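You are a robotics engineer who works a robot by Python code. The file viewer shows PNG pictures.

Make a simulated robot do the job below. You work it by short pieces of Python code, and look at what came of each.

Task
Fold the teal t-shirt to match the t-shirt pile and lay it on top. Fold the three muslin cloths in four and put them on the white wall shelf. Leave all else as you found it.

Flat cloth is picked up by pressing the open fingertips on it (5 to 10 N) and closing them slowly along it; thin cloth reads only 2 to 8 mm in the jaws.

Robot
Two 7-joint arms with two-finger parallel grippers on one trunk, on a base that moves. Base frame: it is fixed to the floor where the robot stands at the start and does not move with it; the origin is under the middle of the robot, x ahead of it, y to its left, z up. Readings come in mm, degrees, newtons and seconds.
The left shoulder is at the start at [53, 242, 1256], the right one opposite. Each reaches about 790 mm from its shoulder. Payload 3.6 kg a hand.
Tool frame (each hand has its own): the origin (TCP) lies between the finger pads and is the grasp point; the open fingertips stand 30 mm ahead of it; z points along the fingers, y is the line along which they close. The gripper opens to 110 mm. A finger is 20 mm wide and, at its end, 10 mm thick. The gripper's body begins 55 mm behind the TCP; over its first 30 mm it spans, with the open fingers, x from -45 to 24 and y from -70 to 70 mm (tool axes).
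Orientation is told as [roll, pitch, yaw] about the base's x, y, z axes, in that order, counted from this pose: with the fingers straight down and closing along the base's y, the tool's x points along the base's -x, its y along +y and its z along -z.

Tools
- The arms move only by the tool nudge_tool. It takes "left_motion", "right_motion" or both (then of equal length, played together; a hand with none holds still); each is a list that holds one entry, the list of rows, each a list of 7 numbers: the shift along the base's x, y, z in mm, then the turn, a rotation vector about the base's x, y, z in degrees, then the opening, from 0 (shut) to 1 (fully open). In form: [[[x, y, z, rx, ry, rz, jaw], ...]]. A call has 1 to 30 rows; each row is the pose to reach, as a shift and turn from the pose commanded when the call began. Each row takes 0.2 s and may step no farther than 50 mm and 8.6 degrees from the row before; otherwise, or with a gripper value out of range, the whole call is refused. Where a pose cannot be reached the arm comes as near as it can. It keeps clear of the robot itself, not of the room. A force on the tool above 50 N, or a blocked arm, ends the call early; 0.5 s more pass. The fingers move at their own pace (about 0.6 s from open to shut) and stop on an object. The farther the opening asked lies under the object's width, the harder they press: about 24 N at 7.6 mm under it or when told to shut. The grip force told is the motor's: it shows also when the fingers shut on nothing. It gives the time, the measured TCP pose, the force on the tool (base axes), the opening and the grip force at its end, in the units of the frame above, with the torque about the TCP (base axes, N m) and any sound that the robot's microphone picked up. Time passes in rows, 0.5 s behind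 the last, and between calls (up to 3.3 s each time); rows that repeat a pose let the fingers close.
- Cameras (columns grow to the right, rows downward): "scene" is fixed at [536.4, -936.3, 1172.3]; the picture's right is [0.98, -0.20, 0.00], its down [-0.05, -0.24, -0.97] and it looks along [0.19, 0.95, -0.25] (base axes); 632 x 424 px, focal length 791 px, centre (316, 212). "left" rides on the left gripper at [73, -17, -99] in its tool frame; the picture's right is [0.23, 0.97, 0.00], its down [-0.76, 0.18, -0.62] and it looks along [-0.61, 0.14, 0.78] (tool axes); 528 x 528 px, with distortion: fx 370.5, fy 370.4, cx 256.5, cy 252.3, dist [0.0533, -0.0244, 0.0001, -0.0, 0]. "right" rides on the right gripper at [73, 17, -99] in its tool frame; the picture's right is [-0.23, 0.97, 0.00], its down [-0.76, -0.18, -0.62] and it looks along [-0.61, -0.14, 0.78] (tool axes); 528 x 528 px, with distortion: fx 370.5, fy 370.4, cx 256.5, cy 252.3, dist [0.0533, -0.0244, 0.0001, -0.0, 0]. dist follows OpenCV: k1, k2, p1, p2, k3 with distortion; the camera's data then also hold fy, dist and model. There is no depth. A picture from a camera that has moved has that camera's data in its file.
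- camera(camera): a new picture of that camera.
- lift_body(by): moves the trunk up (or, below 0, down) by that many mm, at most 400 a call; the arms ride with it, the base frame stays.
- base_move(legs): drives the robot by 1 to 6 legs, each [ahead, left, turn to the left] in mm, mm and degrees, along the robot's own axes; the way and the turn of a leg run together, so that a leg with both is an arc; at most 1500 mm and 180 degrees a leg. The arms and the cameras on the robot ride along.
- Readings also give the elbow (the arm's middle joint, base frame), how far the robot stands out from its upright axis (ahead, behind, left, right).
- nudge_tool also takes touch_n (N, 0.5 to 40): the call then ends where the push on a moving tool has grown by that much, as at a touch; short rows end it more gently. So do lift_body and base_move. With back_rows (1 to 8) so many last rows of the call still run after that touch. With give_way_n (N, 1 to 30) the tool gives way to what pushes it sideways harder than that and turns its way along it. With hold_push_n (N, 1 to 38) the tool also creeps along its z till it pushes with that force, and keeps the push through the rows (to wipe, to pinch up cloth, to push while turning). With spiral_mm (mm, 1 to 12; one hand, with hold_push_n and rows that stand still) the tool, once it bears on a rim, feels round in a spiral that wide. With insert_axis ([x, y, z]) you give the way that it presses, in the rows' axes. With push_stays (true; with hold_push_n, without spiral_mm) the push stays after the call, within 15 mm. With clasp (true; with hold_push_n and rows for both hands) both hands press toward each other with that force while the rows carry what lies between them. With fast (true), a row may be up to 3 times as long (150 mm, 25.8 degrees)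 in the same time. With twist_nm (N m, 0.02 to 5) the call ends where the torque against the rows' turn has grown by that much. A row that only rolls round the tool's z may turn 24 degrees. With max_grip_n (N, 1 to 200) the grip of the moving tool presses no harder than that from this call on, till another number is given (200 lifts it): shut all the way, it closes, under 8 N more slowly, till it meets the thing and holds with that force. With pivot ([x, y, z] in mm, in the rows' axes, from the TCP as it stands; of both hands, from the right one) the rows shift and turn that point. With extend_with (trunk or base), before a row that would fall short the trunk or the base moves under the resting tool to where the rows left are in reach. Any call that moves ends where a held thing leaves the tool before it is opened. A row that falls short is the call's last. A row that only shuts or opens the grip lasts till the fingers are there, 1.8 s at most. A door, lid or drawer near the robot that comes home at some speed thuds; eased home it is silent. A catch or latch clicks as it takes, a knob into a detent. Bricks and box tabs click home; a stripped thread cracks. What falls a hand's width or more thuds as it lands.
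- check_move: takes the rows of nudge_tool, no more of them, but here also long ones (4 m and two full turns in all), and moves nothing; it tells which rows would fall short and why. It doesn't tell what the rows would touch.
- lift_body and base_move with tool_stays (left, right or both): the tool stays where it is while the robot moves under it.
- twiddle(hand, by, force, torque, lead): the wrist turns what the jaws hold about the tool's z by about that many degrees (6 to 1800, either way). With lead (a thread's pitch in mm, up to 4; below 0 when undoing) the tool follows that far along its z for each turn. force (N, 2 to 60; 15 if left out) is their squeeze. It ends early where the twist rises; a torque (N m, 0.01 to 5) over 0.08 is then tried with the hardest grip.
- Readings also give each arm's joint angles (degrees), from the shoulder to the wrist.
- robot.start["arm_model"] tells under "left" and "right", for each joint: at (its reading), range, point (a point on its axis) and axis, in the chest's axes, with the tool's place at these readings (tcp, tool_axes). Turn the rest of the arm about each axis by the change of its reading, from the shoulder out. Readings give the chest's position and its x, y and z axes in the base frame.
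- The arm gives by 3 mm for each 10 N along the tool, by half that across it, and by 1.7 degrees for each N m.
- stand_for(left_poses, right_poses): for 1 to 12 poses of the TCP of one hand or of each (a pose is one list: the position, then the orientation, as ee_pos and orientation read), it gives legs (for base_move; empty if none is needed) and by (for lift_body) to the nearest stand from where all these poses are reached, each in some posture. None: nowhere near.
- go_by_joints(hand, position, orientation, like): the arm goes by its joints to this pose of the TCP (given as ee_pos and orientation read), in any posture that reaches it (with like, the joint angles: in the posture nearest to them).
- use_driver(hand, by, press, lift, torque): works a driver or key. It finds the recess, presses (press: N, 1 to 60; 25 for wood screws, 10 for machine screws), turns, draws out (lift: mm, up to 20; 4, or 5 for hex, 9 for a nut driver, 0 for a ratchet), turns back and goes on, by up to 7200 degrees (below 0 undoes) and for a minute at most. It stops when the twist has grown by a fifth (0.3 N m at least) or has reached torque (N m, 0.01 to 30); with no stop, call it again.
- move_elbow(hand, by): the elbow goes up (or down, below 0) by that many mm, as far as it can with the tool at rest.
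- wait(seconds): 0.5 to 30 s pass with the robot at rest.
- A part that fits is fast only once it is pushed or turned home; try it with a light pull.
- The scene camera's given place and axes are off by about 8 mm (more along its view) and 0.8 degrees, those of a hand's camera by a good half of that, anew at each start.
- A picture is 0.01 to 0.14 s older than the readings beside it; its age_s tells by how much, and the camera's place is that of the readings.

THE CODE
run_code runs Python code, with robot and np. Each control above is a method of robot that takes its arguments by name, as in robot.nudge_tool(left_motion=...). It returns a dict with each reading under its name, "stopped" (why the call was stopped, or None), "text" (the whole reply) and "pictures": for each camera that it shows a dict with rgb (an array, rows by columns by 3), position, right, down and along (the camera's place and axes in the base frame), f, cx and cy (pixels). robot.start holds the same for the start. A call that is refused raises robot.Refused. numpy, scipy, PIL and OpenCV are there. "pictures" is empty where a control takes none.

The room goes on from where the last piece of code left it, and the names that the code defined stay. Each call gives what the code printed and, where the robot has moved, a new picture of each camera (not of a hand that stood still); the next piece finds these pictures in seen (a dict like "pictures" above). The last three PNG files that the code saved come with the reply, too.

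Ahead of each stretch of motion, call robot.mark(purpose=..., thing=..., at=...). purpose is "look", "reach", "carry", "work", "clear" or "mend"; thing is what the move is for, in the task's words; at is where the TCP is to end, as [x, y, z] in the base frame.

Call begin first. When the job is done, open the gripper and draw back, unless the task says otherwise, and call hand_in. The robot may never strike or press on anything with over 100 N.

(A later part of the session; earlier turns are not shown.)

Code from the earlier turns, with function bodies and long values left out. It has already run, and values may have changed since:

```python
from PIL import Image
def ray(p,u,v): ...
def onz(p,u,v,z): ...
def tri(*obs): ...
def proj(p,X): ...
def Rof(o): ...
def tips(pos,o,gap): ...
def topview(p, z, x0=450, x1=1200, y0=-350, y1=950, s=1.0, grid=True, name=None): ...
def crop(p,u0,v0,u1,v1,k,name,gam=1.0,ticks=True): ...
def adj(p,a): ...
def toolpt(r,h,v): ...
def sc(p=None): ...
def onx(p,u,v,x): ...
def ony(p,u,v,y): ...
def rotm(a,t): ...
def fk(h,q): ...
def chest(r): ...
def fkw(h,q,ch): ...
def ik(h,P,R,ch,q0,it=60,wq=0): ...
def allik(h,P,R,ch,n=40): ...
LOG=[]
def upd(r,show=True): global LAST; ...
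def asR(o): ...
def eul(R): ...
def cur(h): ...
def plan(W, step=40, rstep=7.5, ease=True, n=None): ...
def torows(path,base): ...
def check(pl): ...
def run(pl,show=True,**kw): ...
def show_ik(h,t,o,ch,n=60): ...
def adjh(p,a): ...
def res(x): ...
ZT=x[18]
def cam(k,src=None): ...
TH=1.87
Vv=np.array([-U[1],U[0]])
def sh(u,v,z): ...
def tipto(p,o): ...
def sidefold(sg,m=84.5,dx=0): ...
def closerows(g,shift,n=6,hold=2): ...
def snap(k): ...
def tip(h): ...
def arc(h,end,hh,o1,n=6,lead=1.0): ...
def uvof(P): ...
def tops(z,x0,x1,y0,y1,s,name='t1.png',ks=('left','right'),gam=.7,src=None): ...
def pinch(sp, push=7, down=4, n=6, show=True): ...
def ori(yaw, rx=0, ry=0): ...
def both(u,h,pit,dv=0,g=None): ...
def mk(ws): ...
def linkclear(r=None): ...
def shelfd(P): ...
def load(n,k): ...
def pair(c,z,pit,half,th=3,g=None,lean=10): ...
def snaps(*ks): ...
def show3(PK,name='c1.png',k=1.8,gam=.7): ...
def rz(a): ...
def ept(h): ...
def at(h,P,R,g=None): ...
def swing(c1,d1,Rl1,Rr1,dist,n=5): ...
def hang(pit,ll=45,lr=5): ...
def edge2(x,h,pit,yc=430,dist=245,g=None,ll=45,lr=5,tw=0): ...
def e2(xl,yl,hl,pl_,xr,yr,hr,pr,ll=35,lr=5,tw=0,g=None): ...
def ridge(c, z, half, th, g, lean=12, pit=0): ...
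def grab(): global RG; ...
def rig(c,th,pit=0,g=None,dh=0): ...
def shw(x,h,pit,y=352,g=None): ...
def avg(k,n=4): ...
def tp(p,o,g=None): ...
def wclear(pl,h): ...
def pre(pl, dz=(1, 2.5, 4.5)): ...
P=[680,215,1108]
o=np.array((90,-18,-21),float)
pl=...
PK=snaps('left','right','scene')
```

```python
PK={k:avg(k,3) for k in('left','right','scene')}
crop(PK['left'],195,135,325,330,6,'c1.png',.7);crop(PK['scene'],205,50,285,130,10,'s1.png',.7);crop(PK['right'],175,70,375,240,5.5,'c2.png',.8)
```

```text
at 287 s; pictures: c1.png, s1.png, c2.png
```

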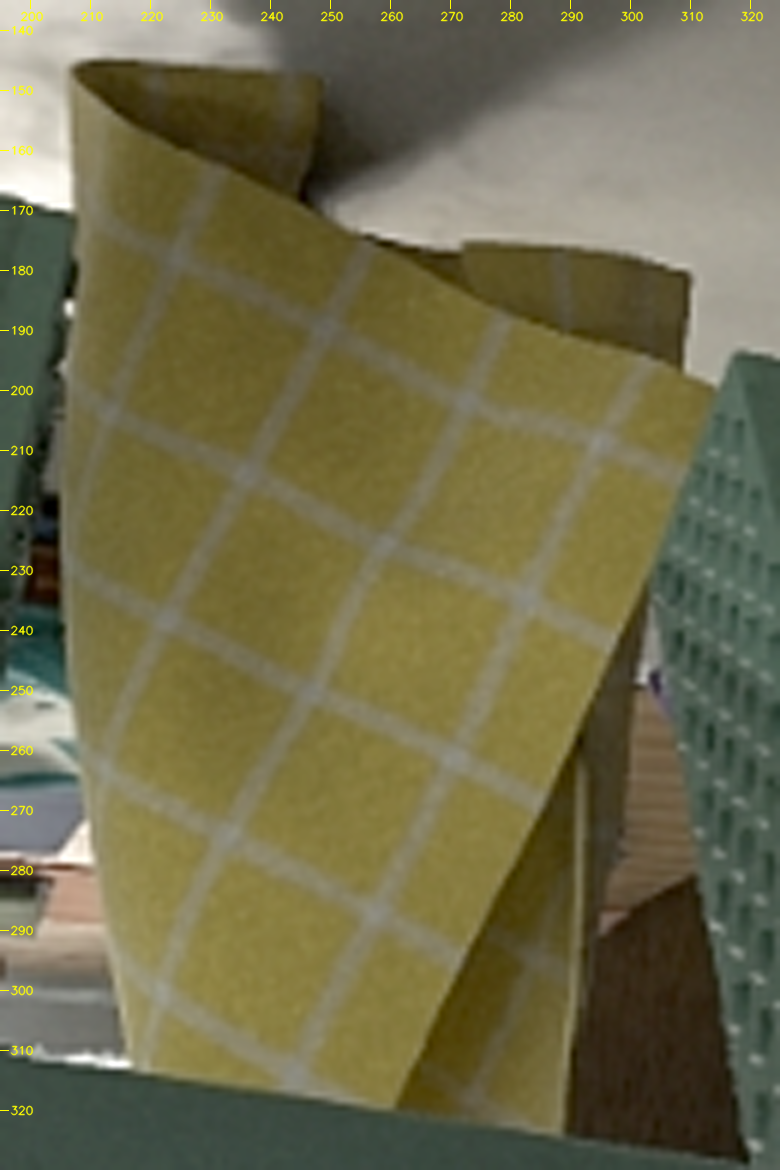

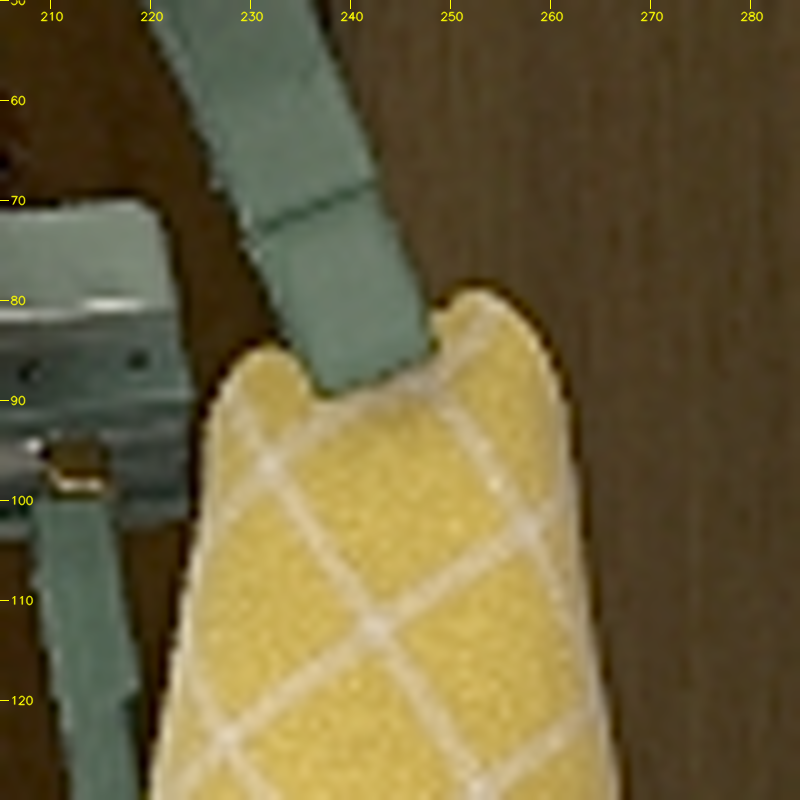

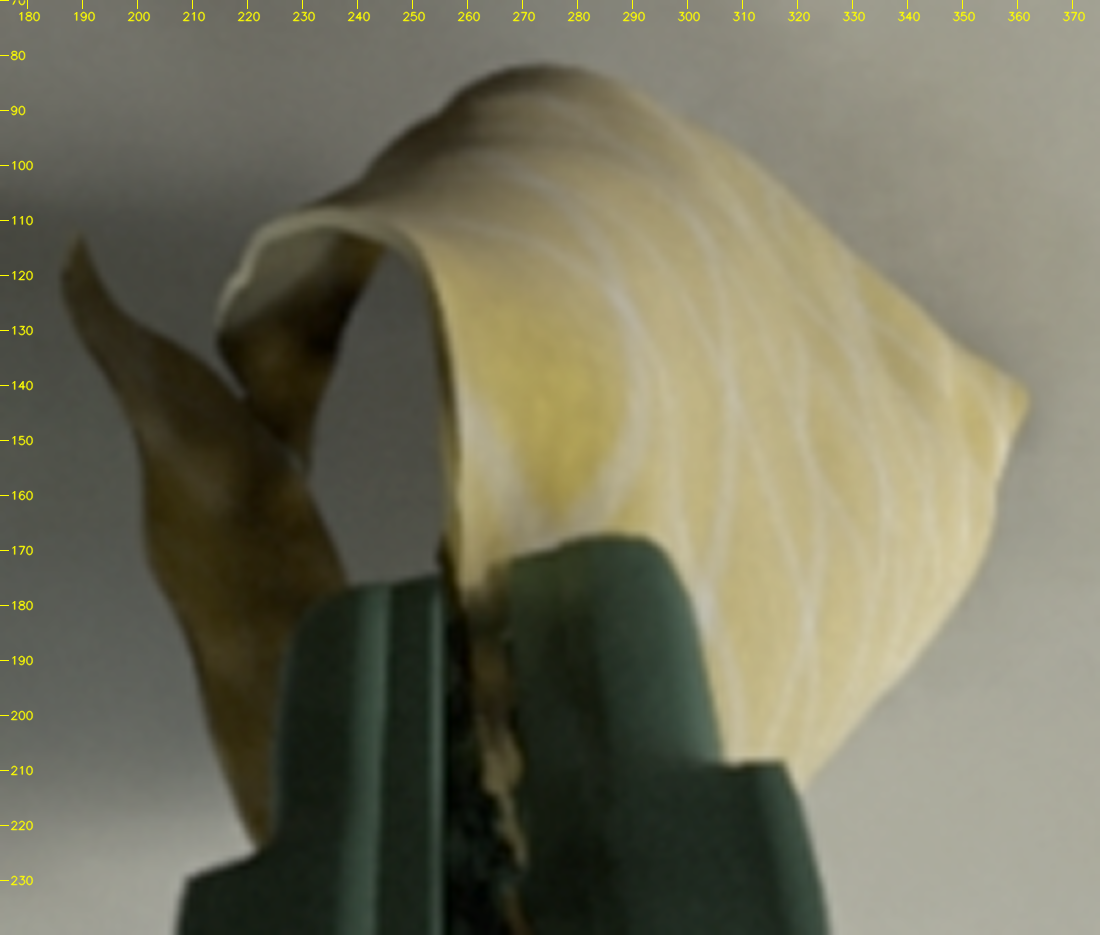

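```python
def match(pa,uv,pb,poly):
    # the point of pa's ray that falls on the polyline in pb
    o,d=ray(pa,*uv);t=np.arange(60,700,.5);X=o+t[:,None]*d;U_=proj(pb,X);P=np.array(poly,float)
    Q=np.vstack([np.linspace(a,b,40) for a,b in zip(P,P[1:])]);D=np.linalg.norm(U_[:,None]-Q[None],axis=2).min(1);i=D.argmin();return X[i].round(),round(float(D[i]),1)
L,R_=PK['left'],PK['right']
print('B',tri((L,315,200),(R_,189.5,113)))
AB=[(189,113),(186,120),(190,131),(200,150),(202,173),(209,190),(214,210),(222,225)]
BC=[(190,113),(197,125),(210,133),(220,142),(230,158),(238,177)]
for uv in[(309,215),(298,242),(286,270),(272,295),(260,320)]:print('AB',match(L,uv,R_,AB))
for uv in[(303,195),(279,187),(256,176),(232,163)]:print('BC',match(L,uv,R_,BC))
print('D',tri((L,272,175),(R_,230,155)),tri((L,310,181),(R_,245,113)))
print(tip('right'),tip('left'))
```

```text
B (array([740.9, 377.6, 862.3]), [0.2, 0.2])
AB (array([735., 378., 879.]), 0.1)
AB (array([727., 370., 905.]), 0.1)
AB (array([718., 361., 933.]), 0.3)
AB (array([706., 354., 958.]), 0.2)
AB (array([696., 349., 982.]), 0.2)
BC (array([730., 374., 857.]), 0.2)
BC (array([708., 359., 845.]), 0.2)
BC (array([684., 354., 833.]), 0.3)
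BC (array([658., 353., 821.]), 18.1)
D (array([699.6, 356.5, 831.2]), [0.8, 0.8]) (array([740.4, 337. , 824. ]), [7.8, 7.8])
[ 693.25904985  308.58379988 1063.9452522 ] [649.97015552 570.65694474 945.43850307]
at 287 s; pictures: none, as the robot has not moved
```

```python
def side(az,el=24):
    # left hand: fingers point against a flap that sticks out toward azimuth az, camera below
    return rz(az-90)@ori(-90,-(90-el),0)
G=np.array([724,368,868.])
for az in(31,40,50,60,70):
    R=side(az);pl=plan({'left':[tp(G-70*R[:,2],R,24),tp(G,R,24)]});print(az,R[:,2].round(2),R[:,0].round(2),end=' ');check(pl)
```

```text
31 [-0.78 -0.47 -0.41] [ 0.35  0.21 -0.91] 13 rows: left hand would fall short: row 6, 7, 8, 9, 10, 11, 12, 13 (row 6: joint 5 at its end (1 is at the shoulder); short by 8.0 mm and 3.0 degrees; another posture of the arm reaches the last pose; with extend_with the robot looks for a place from which the rows are in reach)
40 [-0.7  -0.59 -0.41] [ 0.31  0.26 -0.91] 12 rows: left hand would fall short: row 7, 8, 9, 10, 11, 12 (row 7: joint 5 at its end (1 is at the shoulder); short by 23.0 mm and 7.0 degrees; another posture of the arm reaches the last pose; with extend_with the robot looks for a place from which the rows are in reach)
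50 [-0.59 -0.7  -0.41] [ 0.26  0.31 -0.91] 10 rows: left hand would fall short: row 7, 8 (row 7: joint 5 at its end (1 is at the shoulder); short by 22.0 mm and 6.0 degrees; another posture of the arm reaches the last pose; with extend_with the robot looks for a place from which the rows are in reach)
60 [-0.46 -0.79 -0.41] [ 0.2   0.35 -0.91] 9 rows: every row is in reach
70 [-0.31 -0.86 -0.41] [ 0.14  0.38 -0.91] 8 rows: every row is in reach
at 287 s; pictures: scene
```

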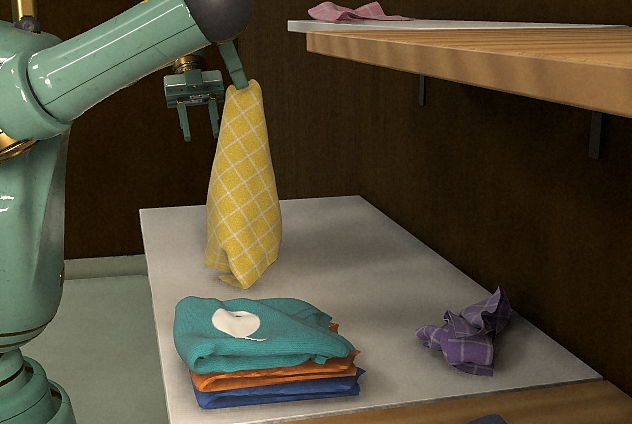

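```python
R=side(54,26);G=np.array([726,366.5,868.]);ua=np.array([np.cos(np.radians(42)),np.sin(np.radians(42)),.42]);ua/=np.linalg.norm(ua)
robot.mark(purpose='reach',thing='yellow muslin cloth',at=[float(v) for v in tipto(G,R)])
pl=plan({'left':[tp([735,480,905],side(72,35),32),tp(G+75*ua,side(58,26),28),tp(G+40*ua,R,28)]},step=32)
print(wclear(pl,'left'))
if check(pl): run(pl);print(linkclear())
PK={k:avg(k,2) for k in('left','right','scene')};show3(PK,'c1.png',1.8,.6)
```

```text
142.0
10 rows: every row is in reach
t 289.0 stopped: None | base [233.0, 347.4, 0.4] chest [338.9, 349.6, 1057.9]
  left [768.8, 412.2, 896.7] [-0.2, -64.0, -126.0] F [0.6, -1.8, 1.2] gap 30.0 0.1 elb [625.1, 700.0, 935.0] q [80.0, 24.0, -56.0, 72.0, 163.0, -116.0, -40.0]
  right [682.8, 308.2, 1091.9] [0.0, 20.2, -179.9] F [-0.8, -1.2, -0.3] gap 3.0 2.1 elb [629.9, 29.8, 1190.0] q [132.0, 20.0, -74.0, 110.0, 150.0, -133.0, -38.0]
  >> ["left joints allow a turn about the tool's z of: [170.0, -210.0]"]
{'left': 148, 'right': 79}
at 289 s; pictures: scene, left, c1.png
```

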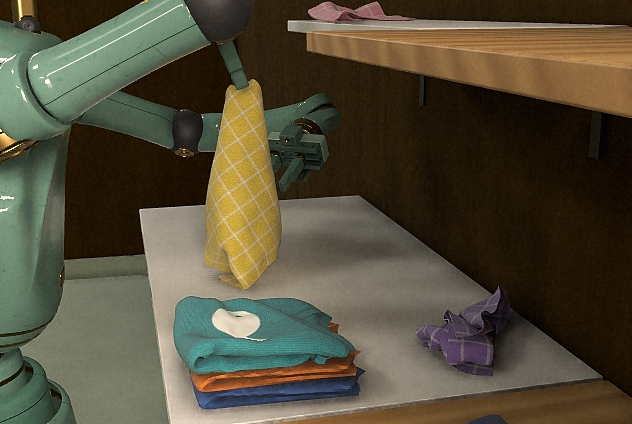

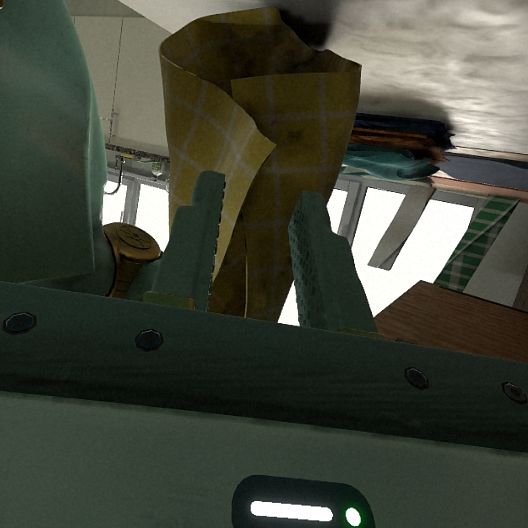

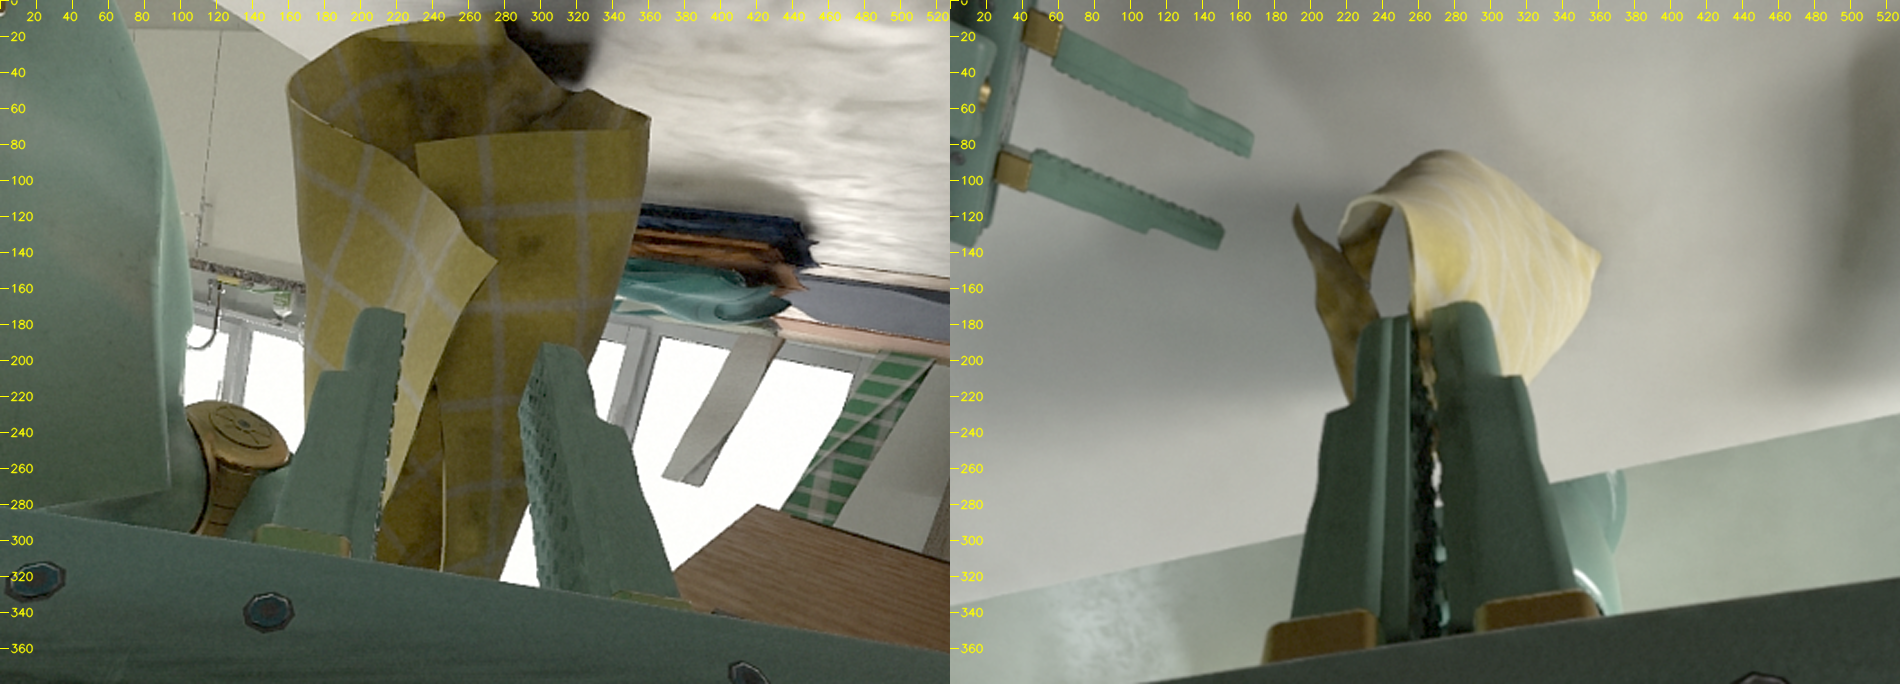

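```python
L,R_=PK['left'],PK['right']
p,Rl,_=cur('left');tl=lambda X:(Rl.T@(np.array(X)-tip('left'))).round(1)
B,e=tri((L,276,145),(R_,193,113));print(B,e,tl(B))
AB=[(193,113),(190,120),(193,131),(202,150),(204,173),(210,190),(215,210),(222,225)]
BC=[(193,113),(200,126),(212,134),(222,143),(231,158),(238,177)]
for uv in[(262,165),(249,188),(240,215),(228,245)]:X,e=match(L,uv,R_,AB);print('AB',X,e,tl(X))
for uv in[(258,126),(232,97)]:X,e=match(L,uv,R_,BC);print('BC',X,e,tl(X))
X,e=tri((L,231,80),(R_,232,156));print('D',X,e,tl(X))
print('left tips seen from right cam',proj(R_,[tip('left')+Rl@[0,15,0],tip('left')+Rl@[0,-15,0]]).round())
crop(R_,120,60,280,230,6,'c2.png',.8);
```

```text
[743.7 373.5 858.5] [3.6, 3.6] [14.1  2.6 28.1]
AB [742. 372. 868.] 2.9 [ 4.6  2.1 26. ]
AB [737. 372. 880.] 0.1 [-7.4 -1.9 23.4]
AB [734. 370. 893.] 0.0 [-20.6  -3.2  20.7]
AB [728. 366. 911.] 0.2 [-39.8  -5.7  18.9]
BC [738. 376. 852.] 0.2 [19.4 -3.4 32.2]
BC [710. 359. 838.] 0.1 [ 18.7 -16.   65.5]
D [699.6 353.3 828.1] [2.7, 2.7] [ 22.9 -21.   79.5]
left tips seen from right cam [[169.  81.]
 [157. 118.]]
at 289 s; pictures: c2.png
```

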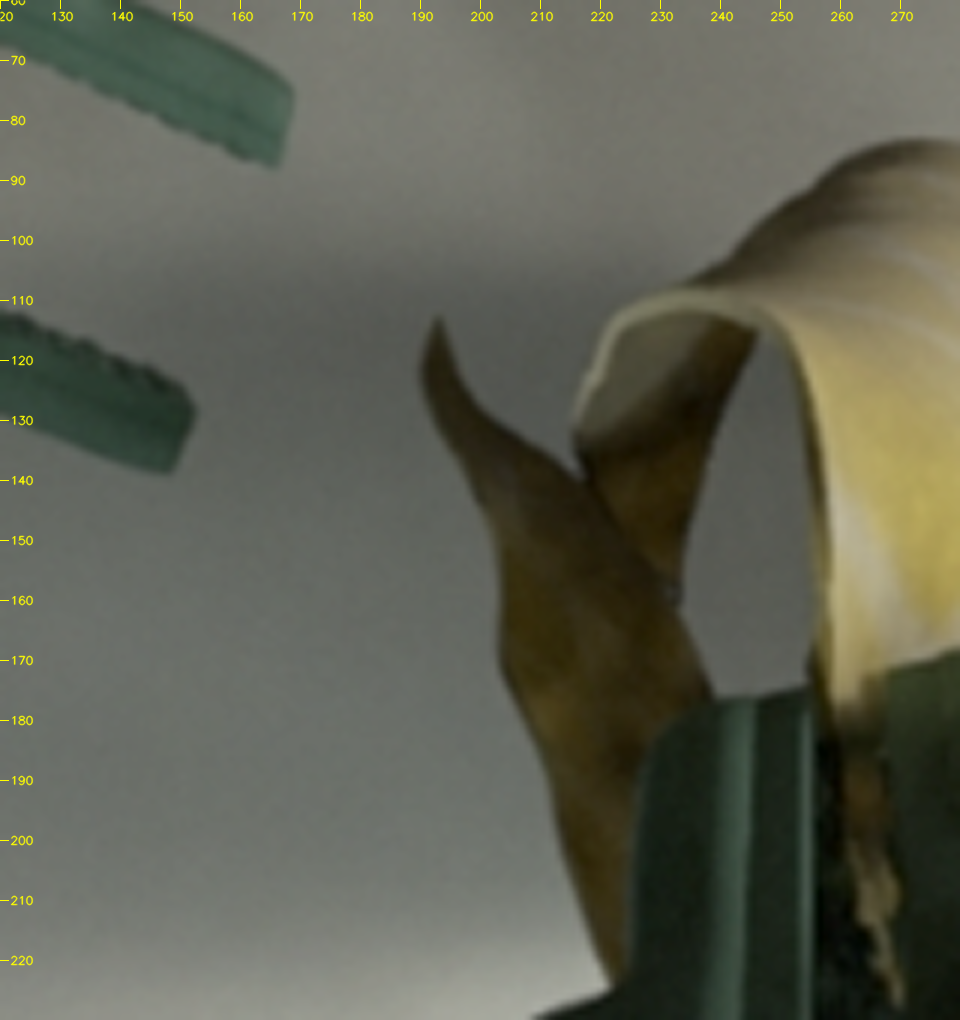

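```python
p,Rl,_=cur('left');t1=p+Rl@[0,-5,41]
pl={'left':[(p+Rl@[0,-1,12],Rl,28),(p+Rl@[0,-3,28],Rl,28),(p+Rl@[0,-4.5,38],Rl,28),(t1,Rl,28),(t1,Rl,0),(t1,Rl,0)]}
run(pl)
PK={k:avg(k,2) for k in('left','right','scene')};show3(PK,'c1.png',1.8,.6)
```

```text
t 290.8 stopped: None | base [233.0, 347.4, 0.4] chest [339.0, 349.7, 1057.9]
  left [743.3, 386.1, 878.5] [-0.4, -64.1, -125.7] F [0.6, -1.6, 1.2] gap 2.0 23.7 elb [616.0, 696.9, 913.9] q [76.0, 24.0, -55.0, 79.0, 156.0, -110.0, -40.0]
  right [682.9, 308.3, 1091.9] [0.0, 20.2, -179.9] F [-0.7, -1.1, -0.4] gap 3.0 2.5 elb [629.9, 29.8, 1190.0] q [132.0, 20.0, -74.0, 110.0, 150.0, -133.0, -38.0]
  >> ["left joints allow a turn about the tool's z of: [170.0, -220.0]"]
at 291 s; pictures: scene, left, c1.png
```

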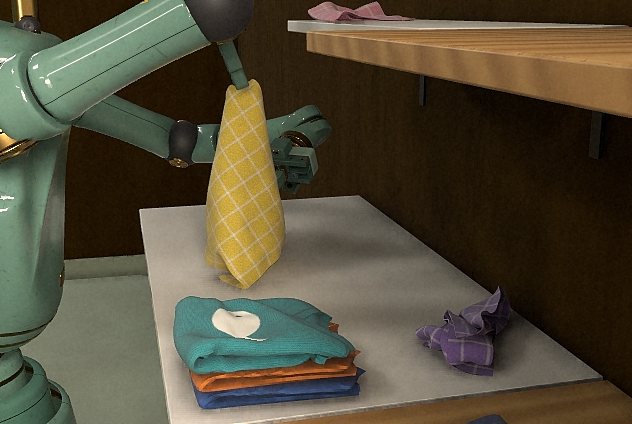

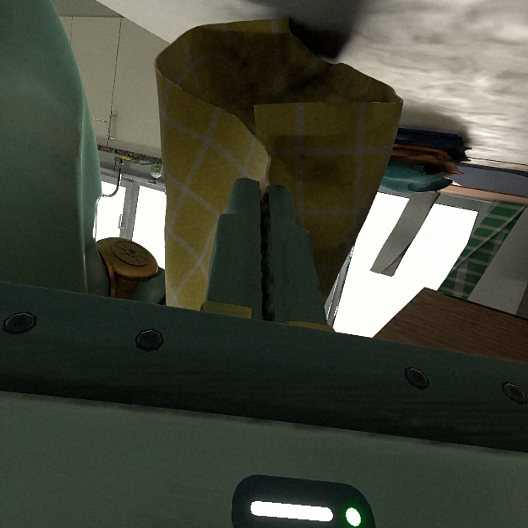

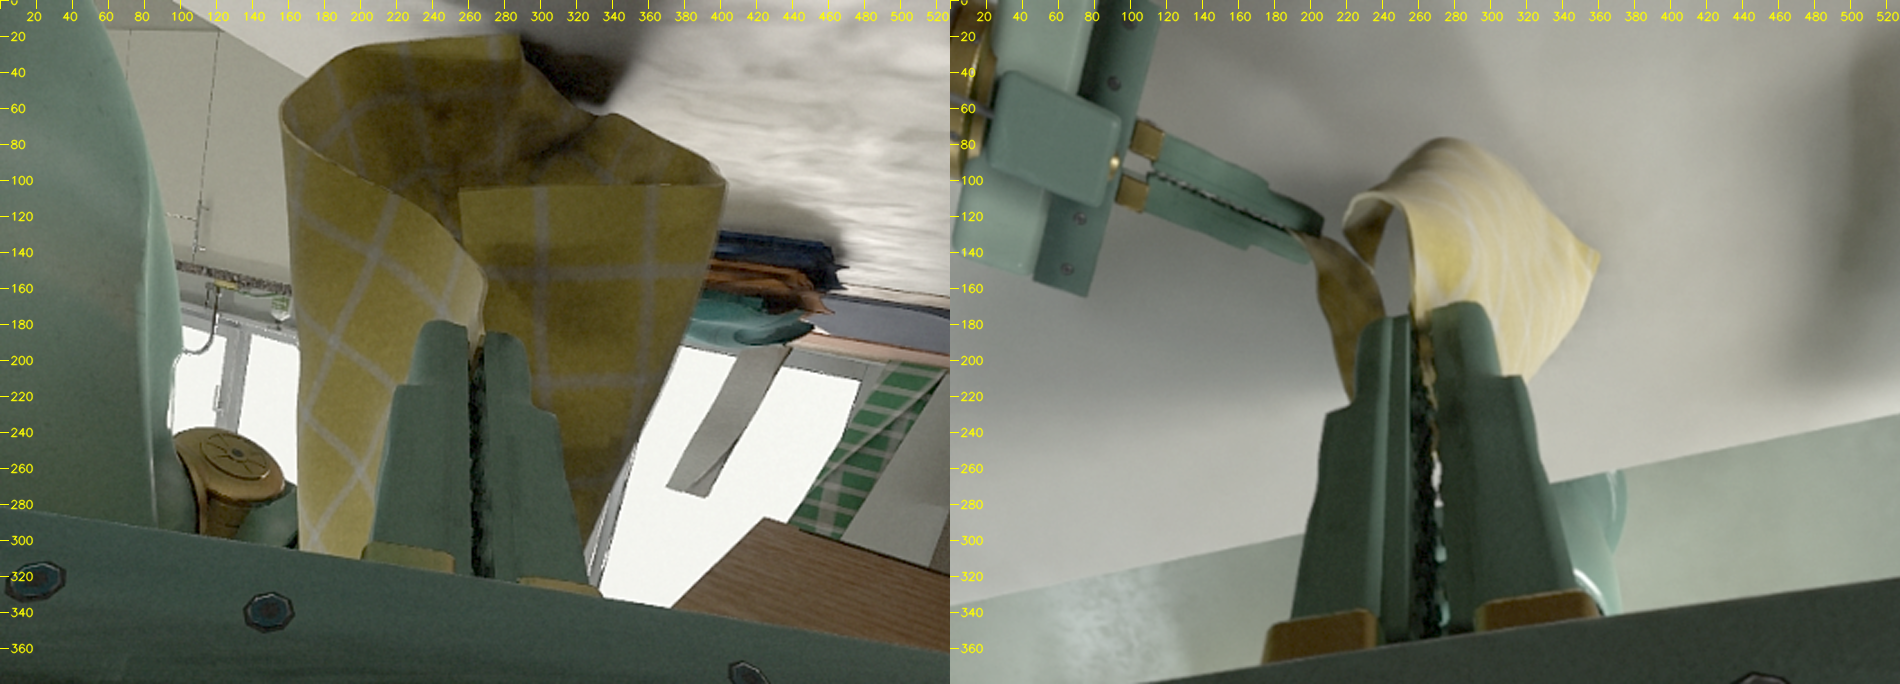

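```python
for r in LOG:
    if 193<r.get('time_s',0)<216: print(r['time_s'],r['robot x, y, heading'],r['left_ee_pos'],r['right_ee_pos'],r['right_orientation'])
EP={'left':np.array([0,0,22.]),'right':np.array([0,0,24.])}
def hR(pit,ll=0,lr=0): return rz(TH)@ori(-90,-ll,pit),rz(TH)@ori(90,lr,pit)
def ed(x,h,pit,yc=350,dist=225,g=None,ll=0,lr=0,dxl=0,dhl=0):
    Rl,Rr=hR(pit,ll,lr);c=np.array([x,yc+(x-600)*np.tan(np.radians(TH)),ZT+h]);d=np.r_[Vv,0]*dist/2
    return at('left',c+d+[dxl,0,dhl],Rl,g),at('right',c-d,Rr,g)
print(np.linalg.norm(ept('left')-ept('right')))
W=swing([665,352,ZT+285],np.r_[Vv,0],*hR(-12,4,0),dist=220)
pl=plan(W,step=26,rstep=6)
robot.mark(purpose='work',thing='yellow muslin cloth',at=[660,462,1070])
print(wclear(pl,'left'),wclear(pl,'right'),[round(float(np.linalg.norm(a[0]+a[1]@EP['left']-b[0]-b[1]@EP['right']))) for a,b in zip(pl['left'],pl['right'])])
if check(pl): run(pl);print(linkclear())
PK=snaps('left','right','scene');show3(PK,'c1.png',1.8,.6)
crop(PK['scene'],150,50,330,300,4.2,'s1.png',.7);
```

```text
194.1 [142.5, 428.1, 0.7] [675.6, 430.8, 1134.2] [699.6, 344.8, 867.9] [0.6, -64.7, 101.5]
197.3 [142.5, 428.1, 0.7] [592.9, 575.2, 1080.5] [602.3, 307.6, 1073.5] [-10.1, -4.8, 92.8]
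203.9 [142.5, 428.1, 0.7] [761.3, 580.7, 896.2] [776.4, 313.5, 889.3] [-19.9, -4.9, 94.1]
205.2 [83.2, 431.0, 0.5] [700.5, 581.2, 897.0] [715.2, 312.3, 890.4] [-20.1, -5.0, 94.0]
207.3 [83.5, 431.0, 0.5] [608.6, 571.6, 870.4] [626.1, 310.8, 870.0] [-39.5, -3.9, 95.0]
211.2 [83.5, 431.0, 0.5] [561.0, 569.1, 798.0] [581.3, 309.1, 798.2] [-49.6, -3.1, 95.5]
215.3 [83.5, 431.0, 0.5] [550.0, 562.2, 909.2] [563.2, 303.1, 904.6] [-12.3, -5.0, 93.1]
213.65770583653853
67.0 135.0 [211, 207, 204, 201, 201, 201, 202, 202, 202, 202, 201, 200, 201, 205, 210, 217, 220]
17 rows: every row is in reach
t 295.3 stopped: None | base [233.0, 347.4, 0.4] chest [339.6, 349.5, 1056.1]
  left [656.9, 463.1, 1069.1] [12.1, -3.5, -89.1] F [0.2, 0.1, 0.3] gap 2.0 24.1 elb [587.8, 754.1, 1184.8] q [136.0, 36.0, -79.0, 120.0, 153.0, -120.0, 40.0]
  right [663.2, 241.6, 1070.8] [-11.7, 0.0, 92.0] F [-0.5, -1.1, -0.1] gap 3.0 2.8 elb [564.9, -41.9, 1234.0] q [149.0, 34.0, -95.0, 118.0, 153.0, -108.0, 25.0]
  >> ["left joints allow a turn about the tool's z of: [230.0, -160.0]", "right joints allow a turn about the tool's z of: [160.0, -230.0]"]
{'left': 99, 'right': 94}
at 296 s; pictures: scene, right, left, c1.png, s1.png
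```

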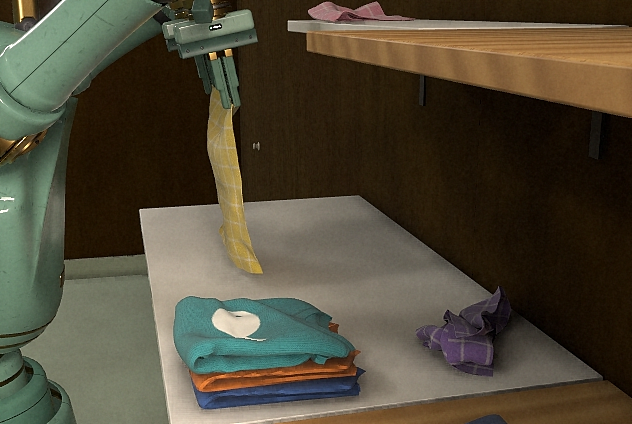

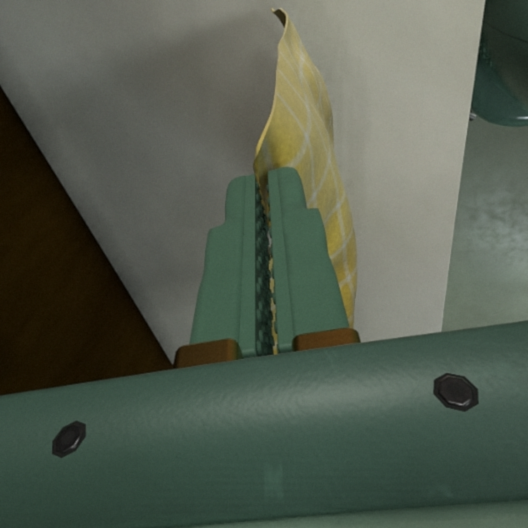

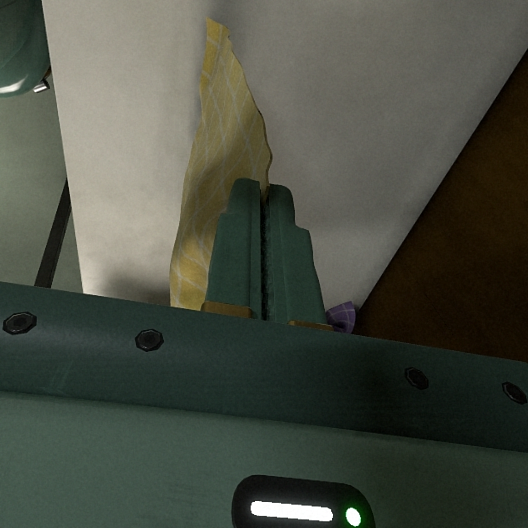

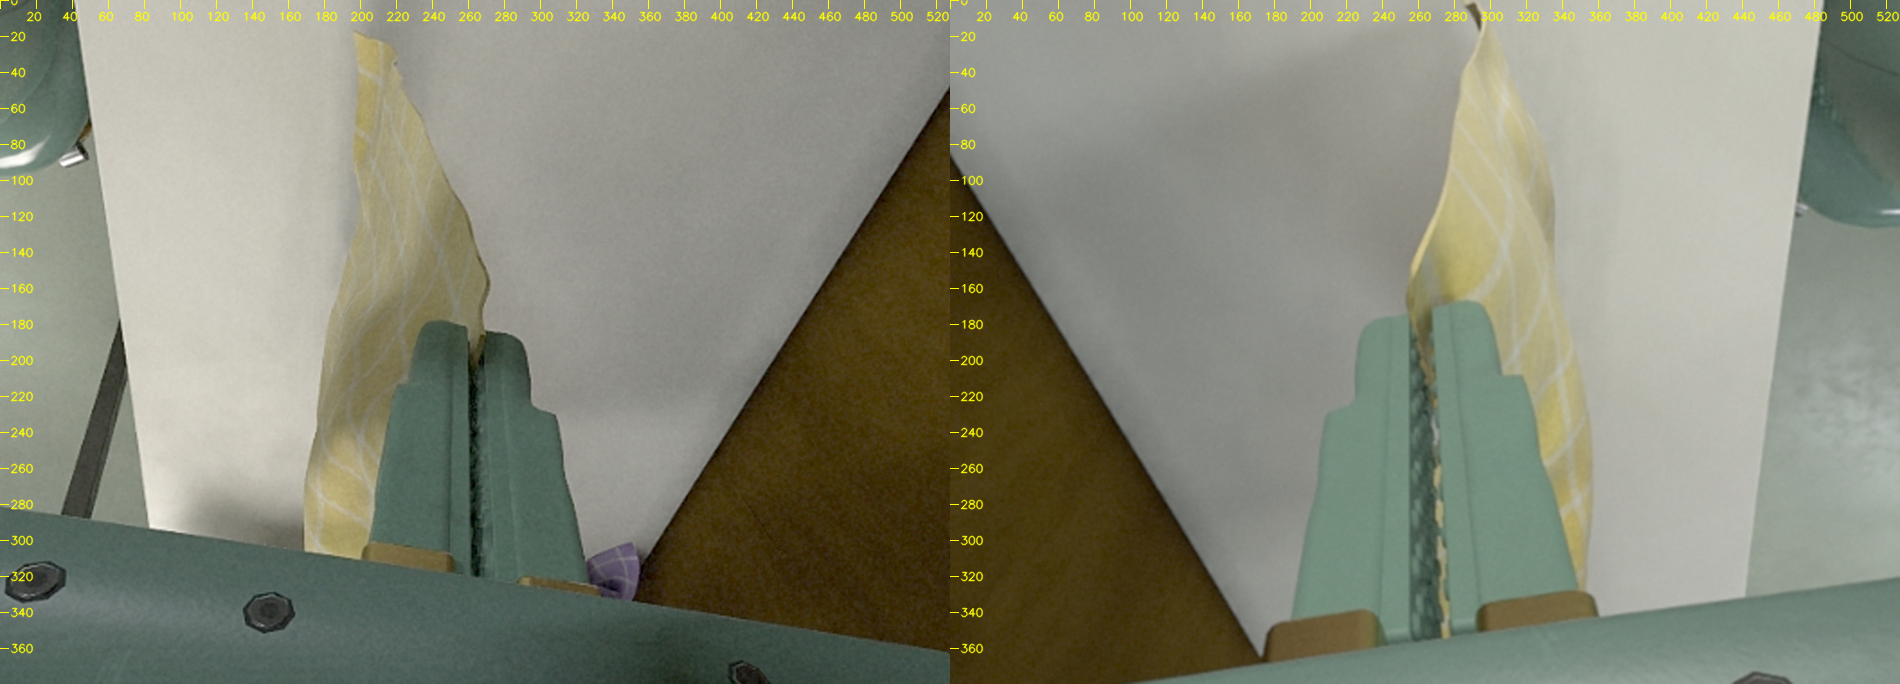

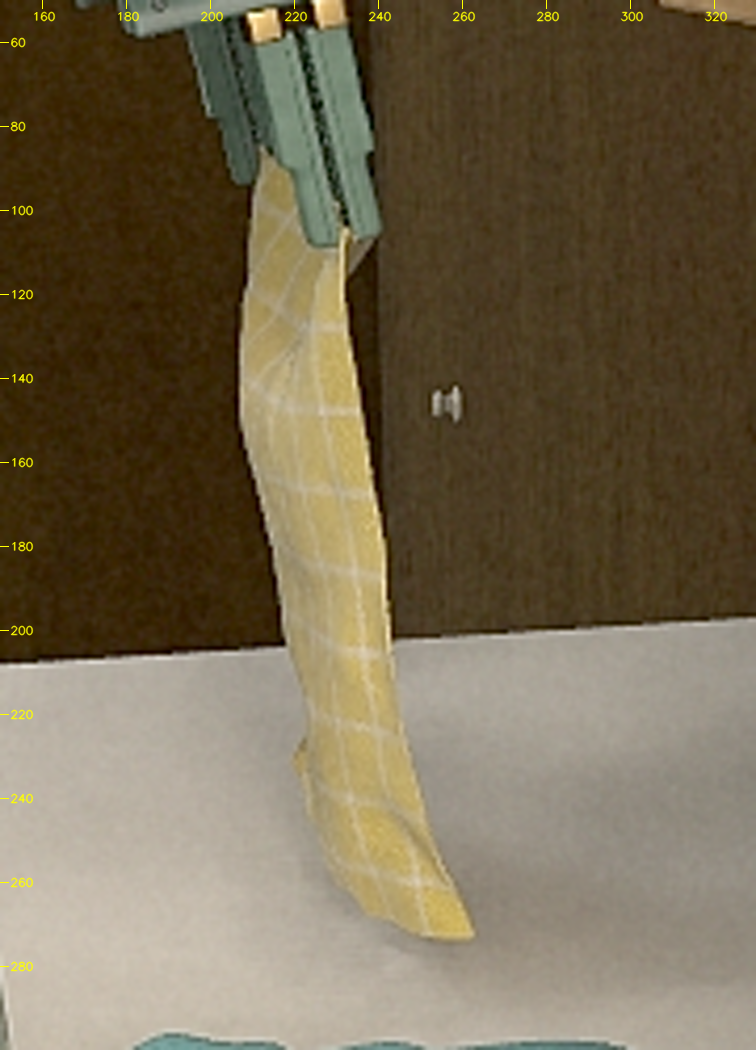

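```python
robot.mark(purpose='work',thing='yellow muslin cloth',at=[715,468,905])
r=upd(robot.base_move(legs=[[-148,0,0]]),False);print(r['robot x, y, heading'],ept('left'),ept('right'))
ws=[ed(517,215,-12,dist=226,ll=3),ed(540,160,-14,dist=229,ll=3),ed(610,135,-17,dist=229,ll=3),ed(715,125,-20,dist=229,ll=3)]
pl=plan(mk(ws),step=20)
if check(pl): run(pl);print(linkclear())
PK=snaps('left','right','scene');show3(PK,'c1.png',1.8,.6)
crop(PK['scene'],130,140,310,310,6,'s1.png',.7);
```

```text
[87.4, 349.0, 0.3] [ 515.05492261  460.61176715 1046.51528133] [ 521.22321692  240.06000258 1046.29019401]
17 rows: every row is in reach
t 301.6 stopped: None | base [87.6, 349.0, 0.3] chest [191.7, 348.4, 1056.2]
  left [702.2, 468.3, 909.1] [20.0, -2.9, -89.1] F [-0.1, 0.1, 0.3] gap 2.0 23.7 elb [492.0, 723.0, 1038.0] q [103.0, 30.0, -78.0, 96.0, 105.0, -108.0, 10.0]
  right [709.3, 239.0, 910.9] [-20.2, 0.2, 91.7] F [-0.5, -1.0, -0.1] gap 3.0 2.5 elb [497.0, -12.0, 1101.2] q [118.0, 28.0, -98.0, 94.0, 109.0, -94.0, 4.0]
  >> ["left joints allow a turn about the tool's z of: [190.0, -170.0]", "right joints allow a turn about the tool's z of: [190.0, -180.0]"]
{'left': 117, 'right': 110}
at 302 s; pictures: scene, right, left, c1.png, s1.png
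```

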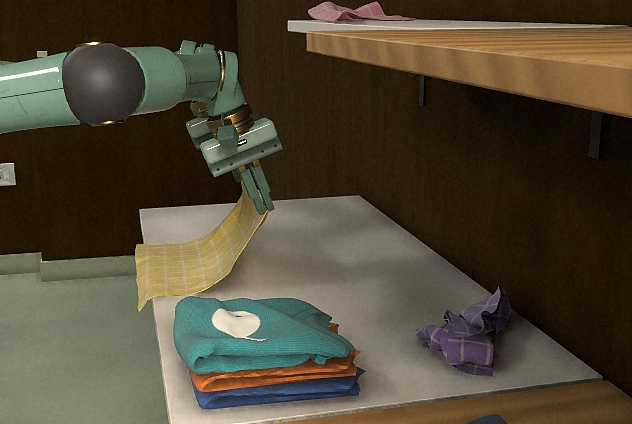

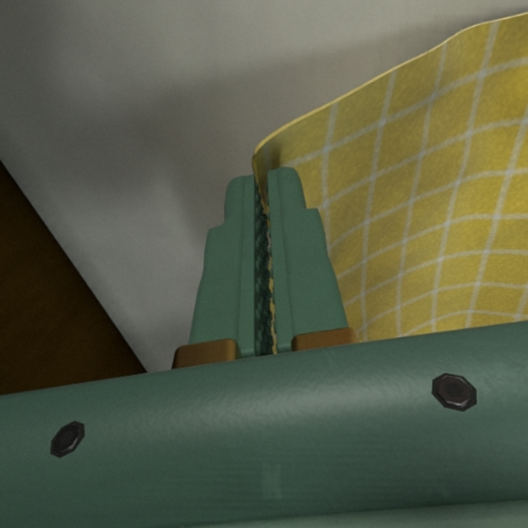

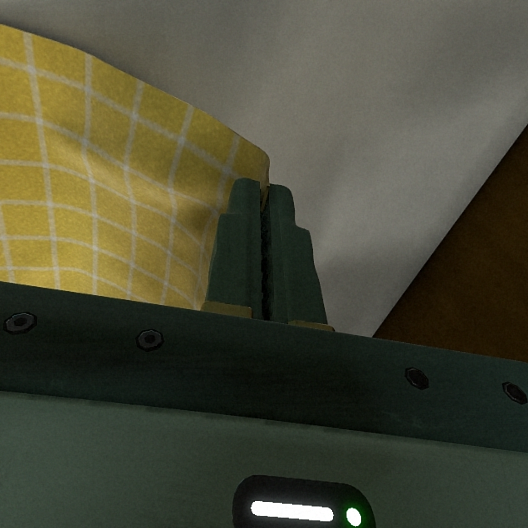

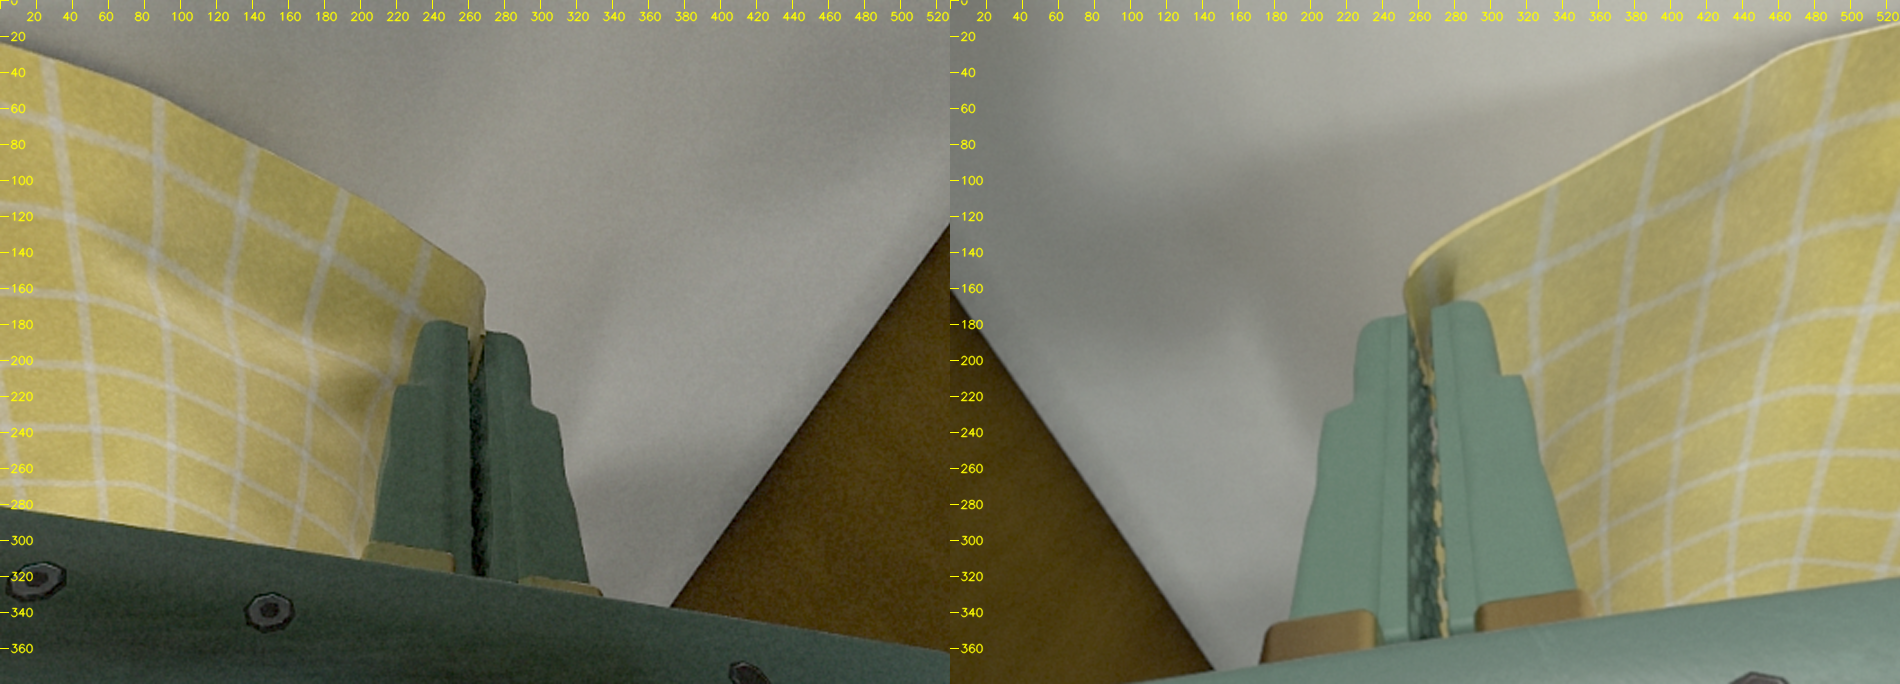

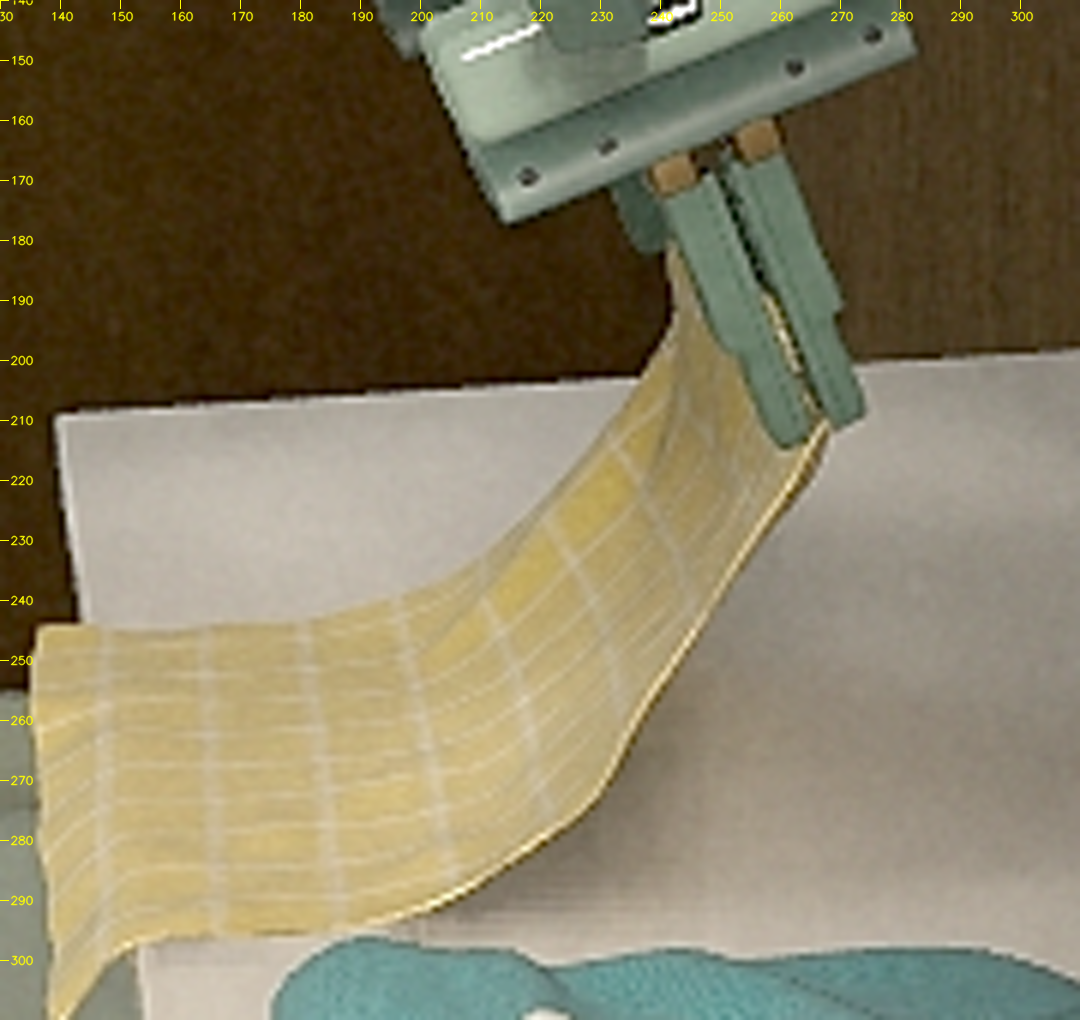

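```python
pl=plan(mk([ed(784,120,-24,dist=230,ll=3,dxl=-7)]),step=20)
if check(pl): run(pl);print(linkclear())
PK={k:avg(k,2) for k in('left','right','scene')};show3(PK,'c1.png',1.8,.6)
crop(PK['scene'],140,160,330,310,6,'s1.png',.7);
ims=[topview(PK[k],ZT+1,520,800,180,520,2.2) for k in('left','right','scene')]
Image.fromarray(((np.hstack(ims)/255.)**.7*255).astype(np.uint8)).resize((1980,543)).save('t1.png')
```

```text
5 rows: every row is in reach
t 303.7 stopped: None | base [87.6, 349.0, 0.3] chest [191.8, 348.2, 1056.2]
  left [763.8, 472.2, 902.6] [24.0, -2.7, -89.2] F [-0.5, -0.1, 0.4] gap 2.0 24.2 elb [502.1, 698.0, 1026.1] q [100.0, 25.0, -76.0, 82.0, 96.0, -103.0, -2.0]
  right [777.7, 239.9, 904.7] [-23.8, -0.4, 92.2] F [-0.6, -1.5, 0.2] gap 3.0 2.6 elb [510.0, 17.9, 1080.2] q [113.0, 22.0, -95.0, 77.0, 103.0, -89.0, -8.0]
  >> ["left joints allow a turn about the tool's z of: [170.0, -170.0]", "right joints allow a turn about the tool's z of: [200.0, -160.0]"]
{'left': 81, 'right': 63}
at 304 s; pictures: scene, right, left, c1.png, s1.png, t1.png
```

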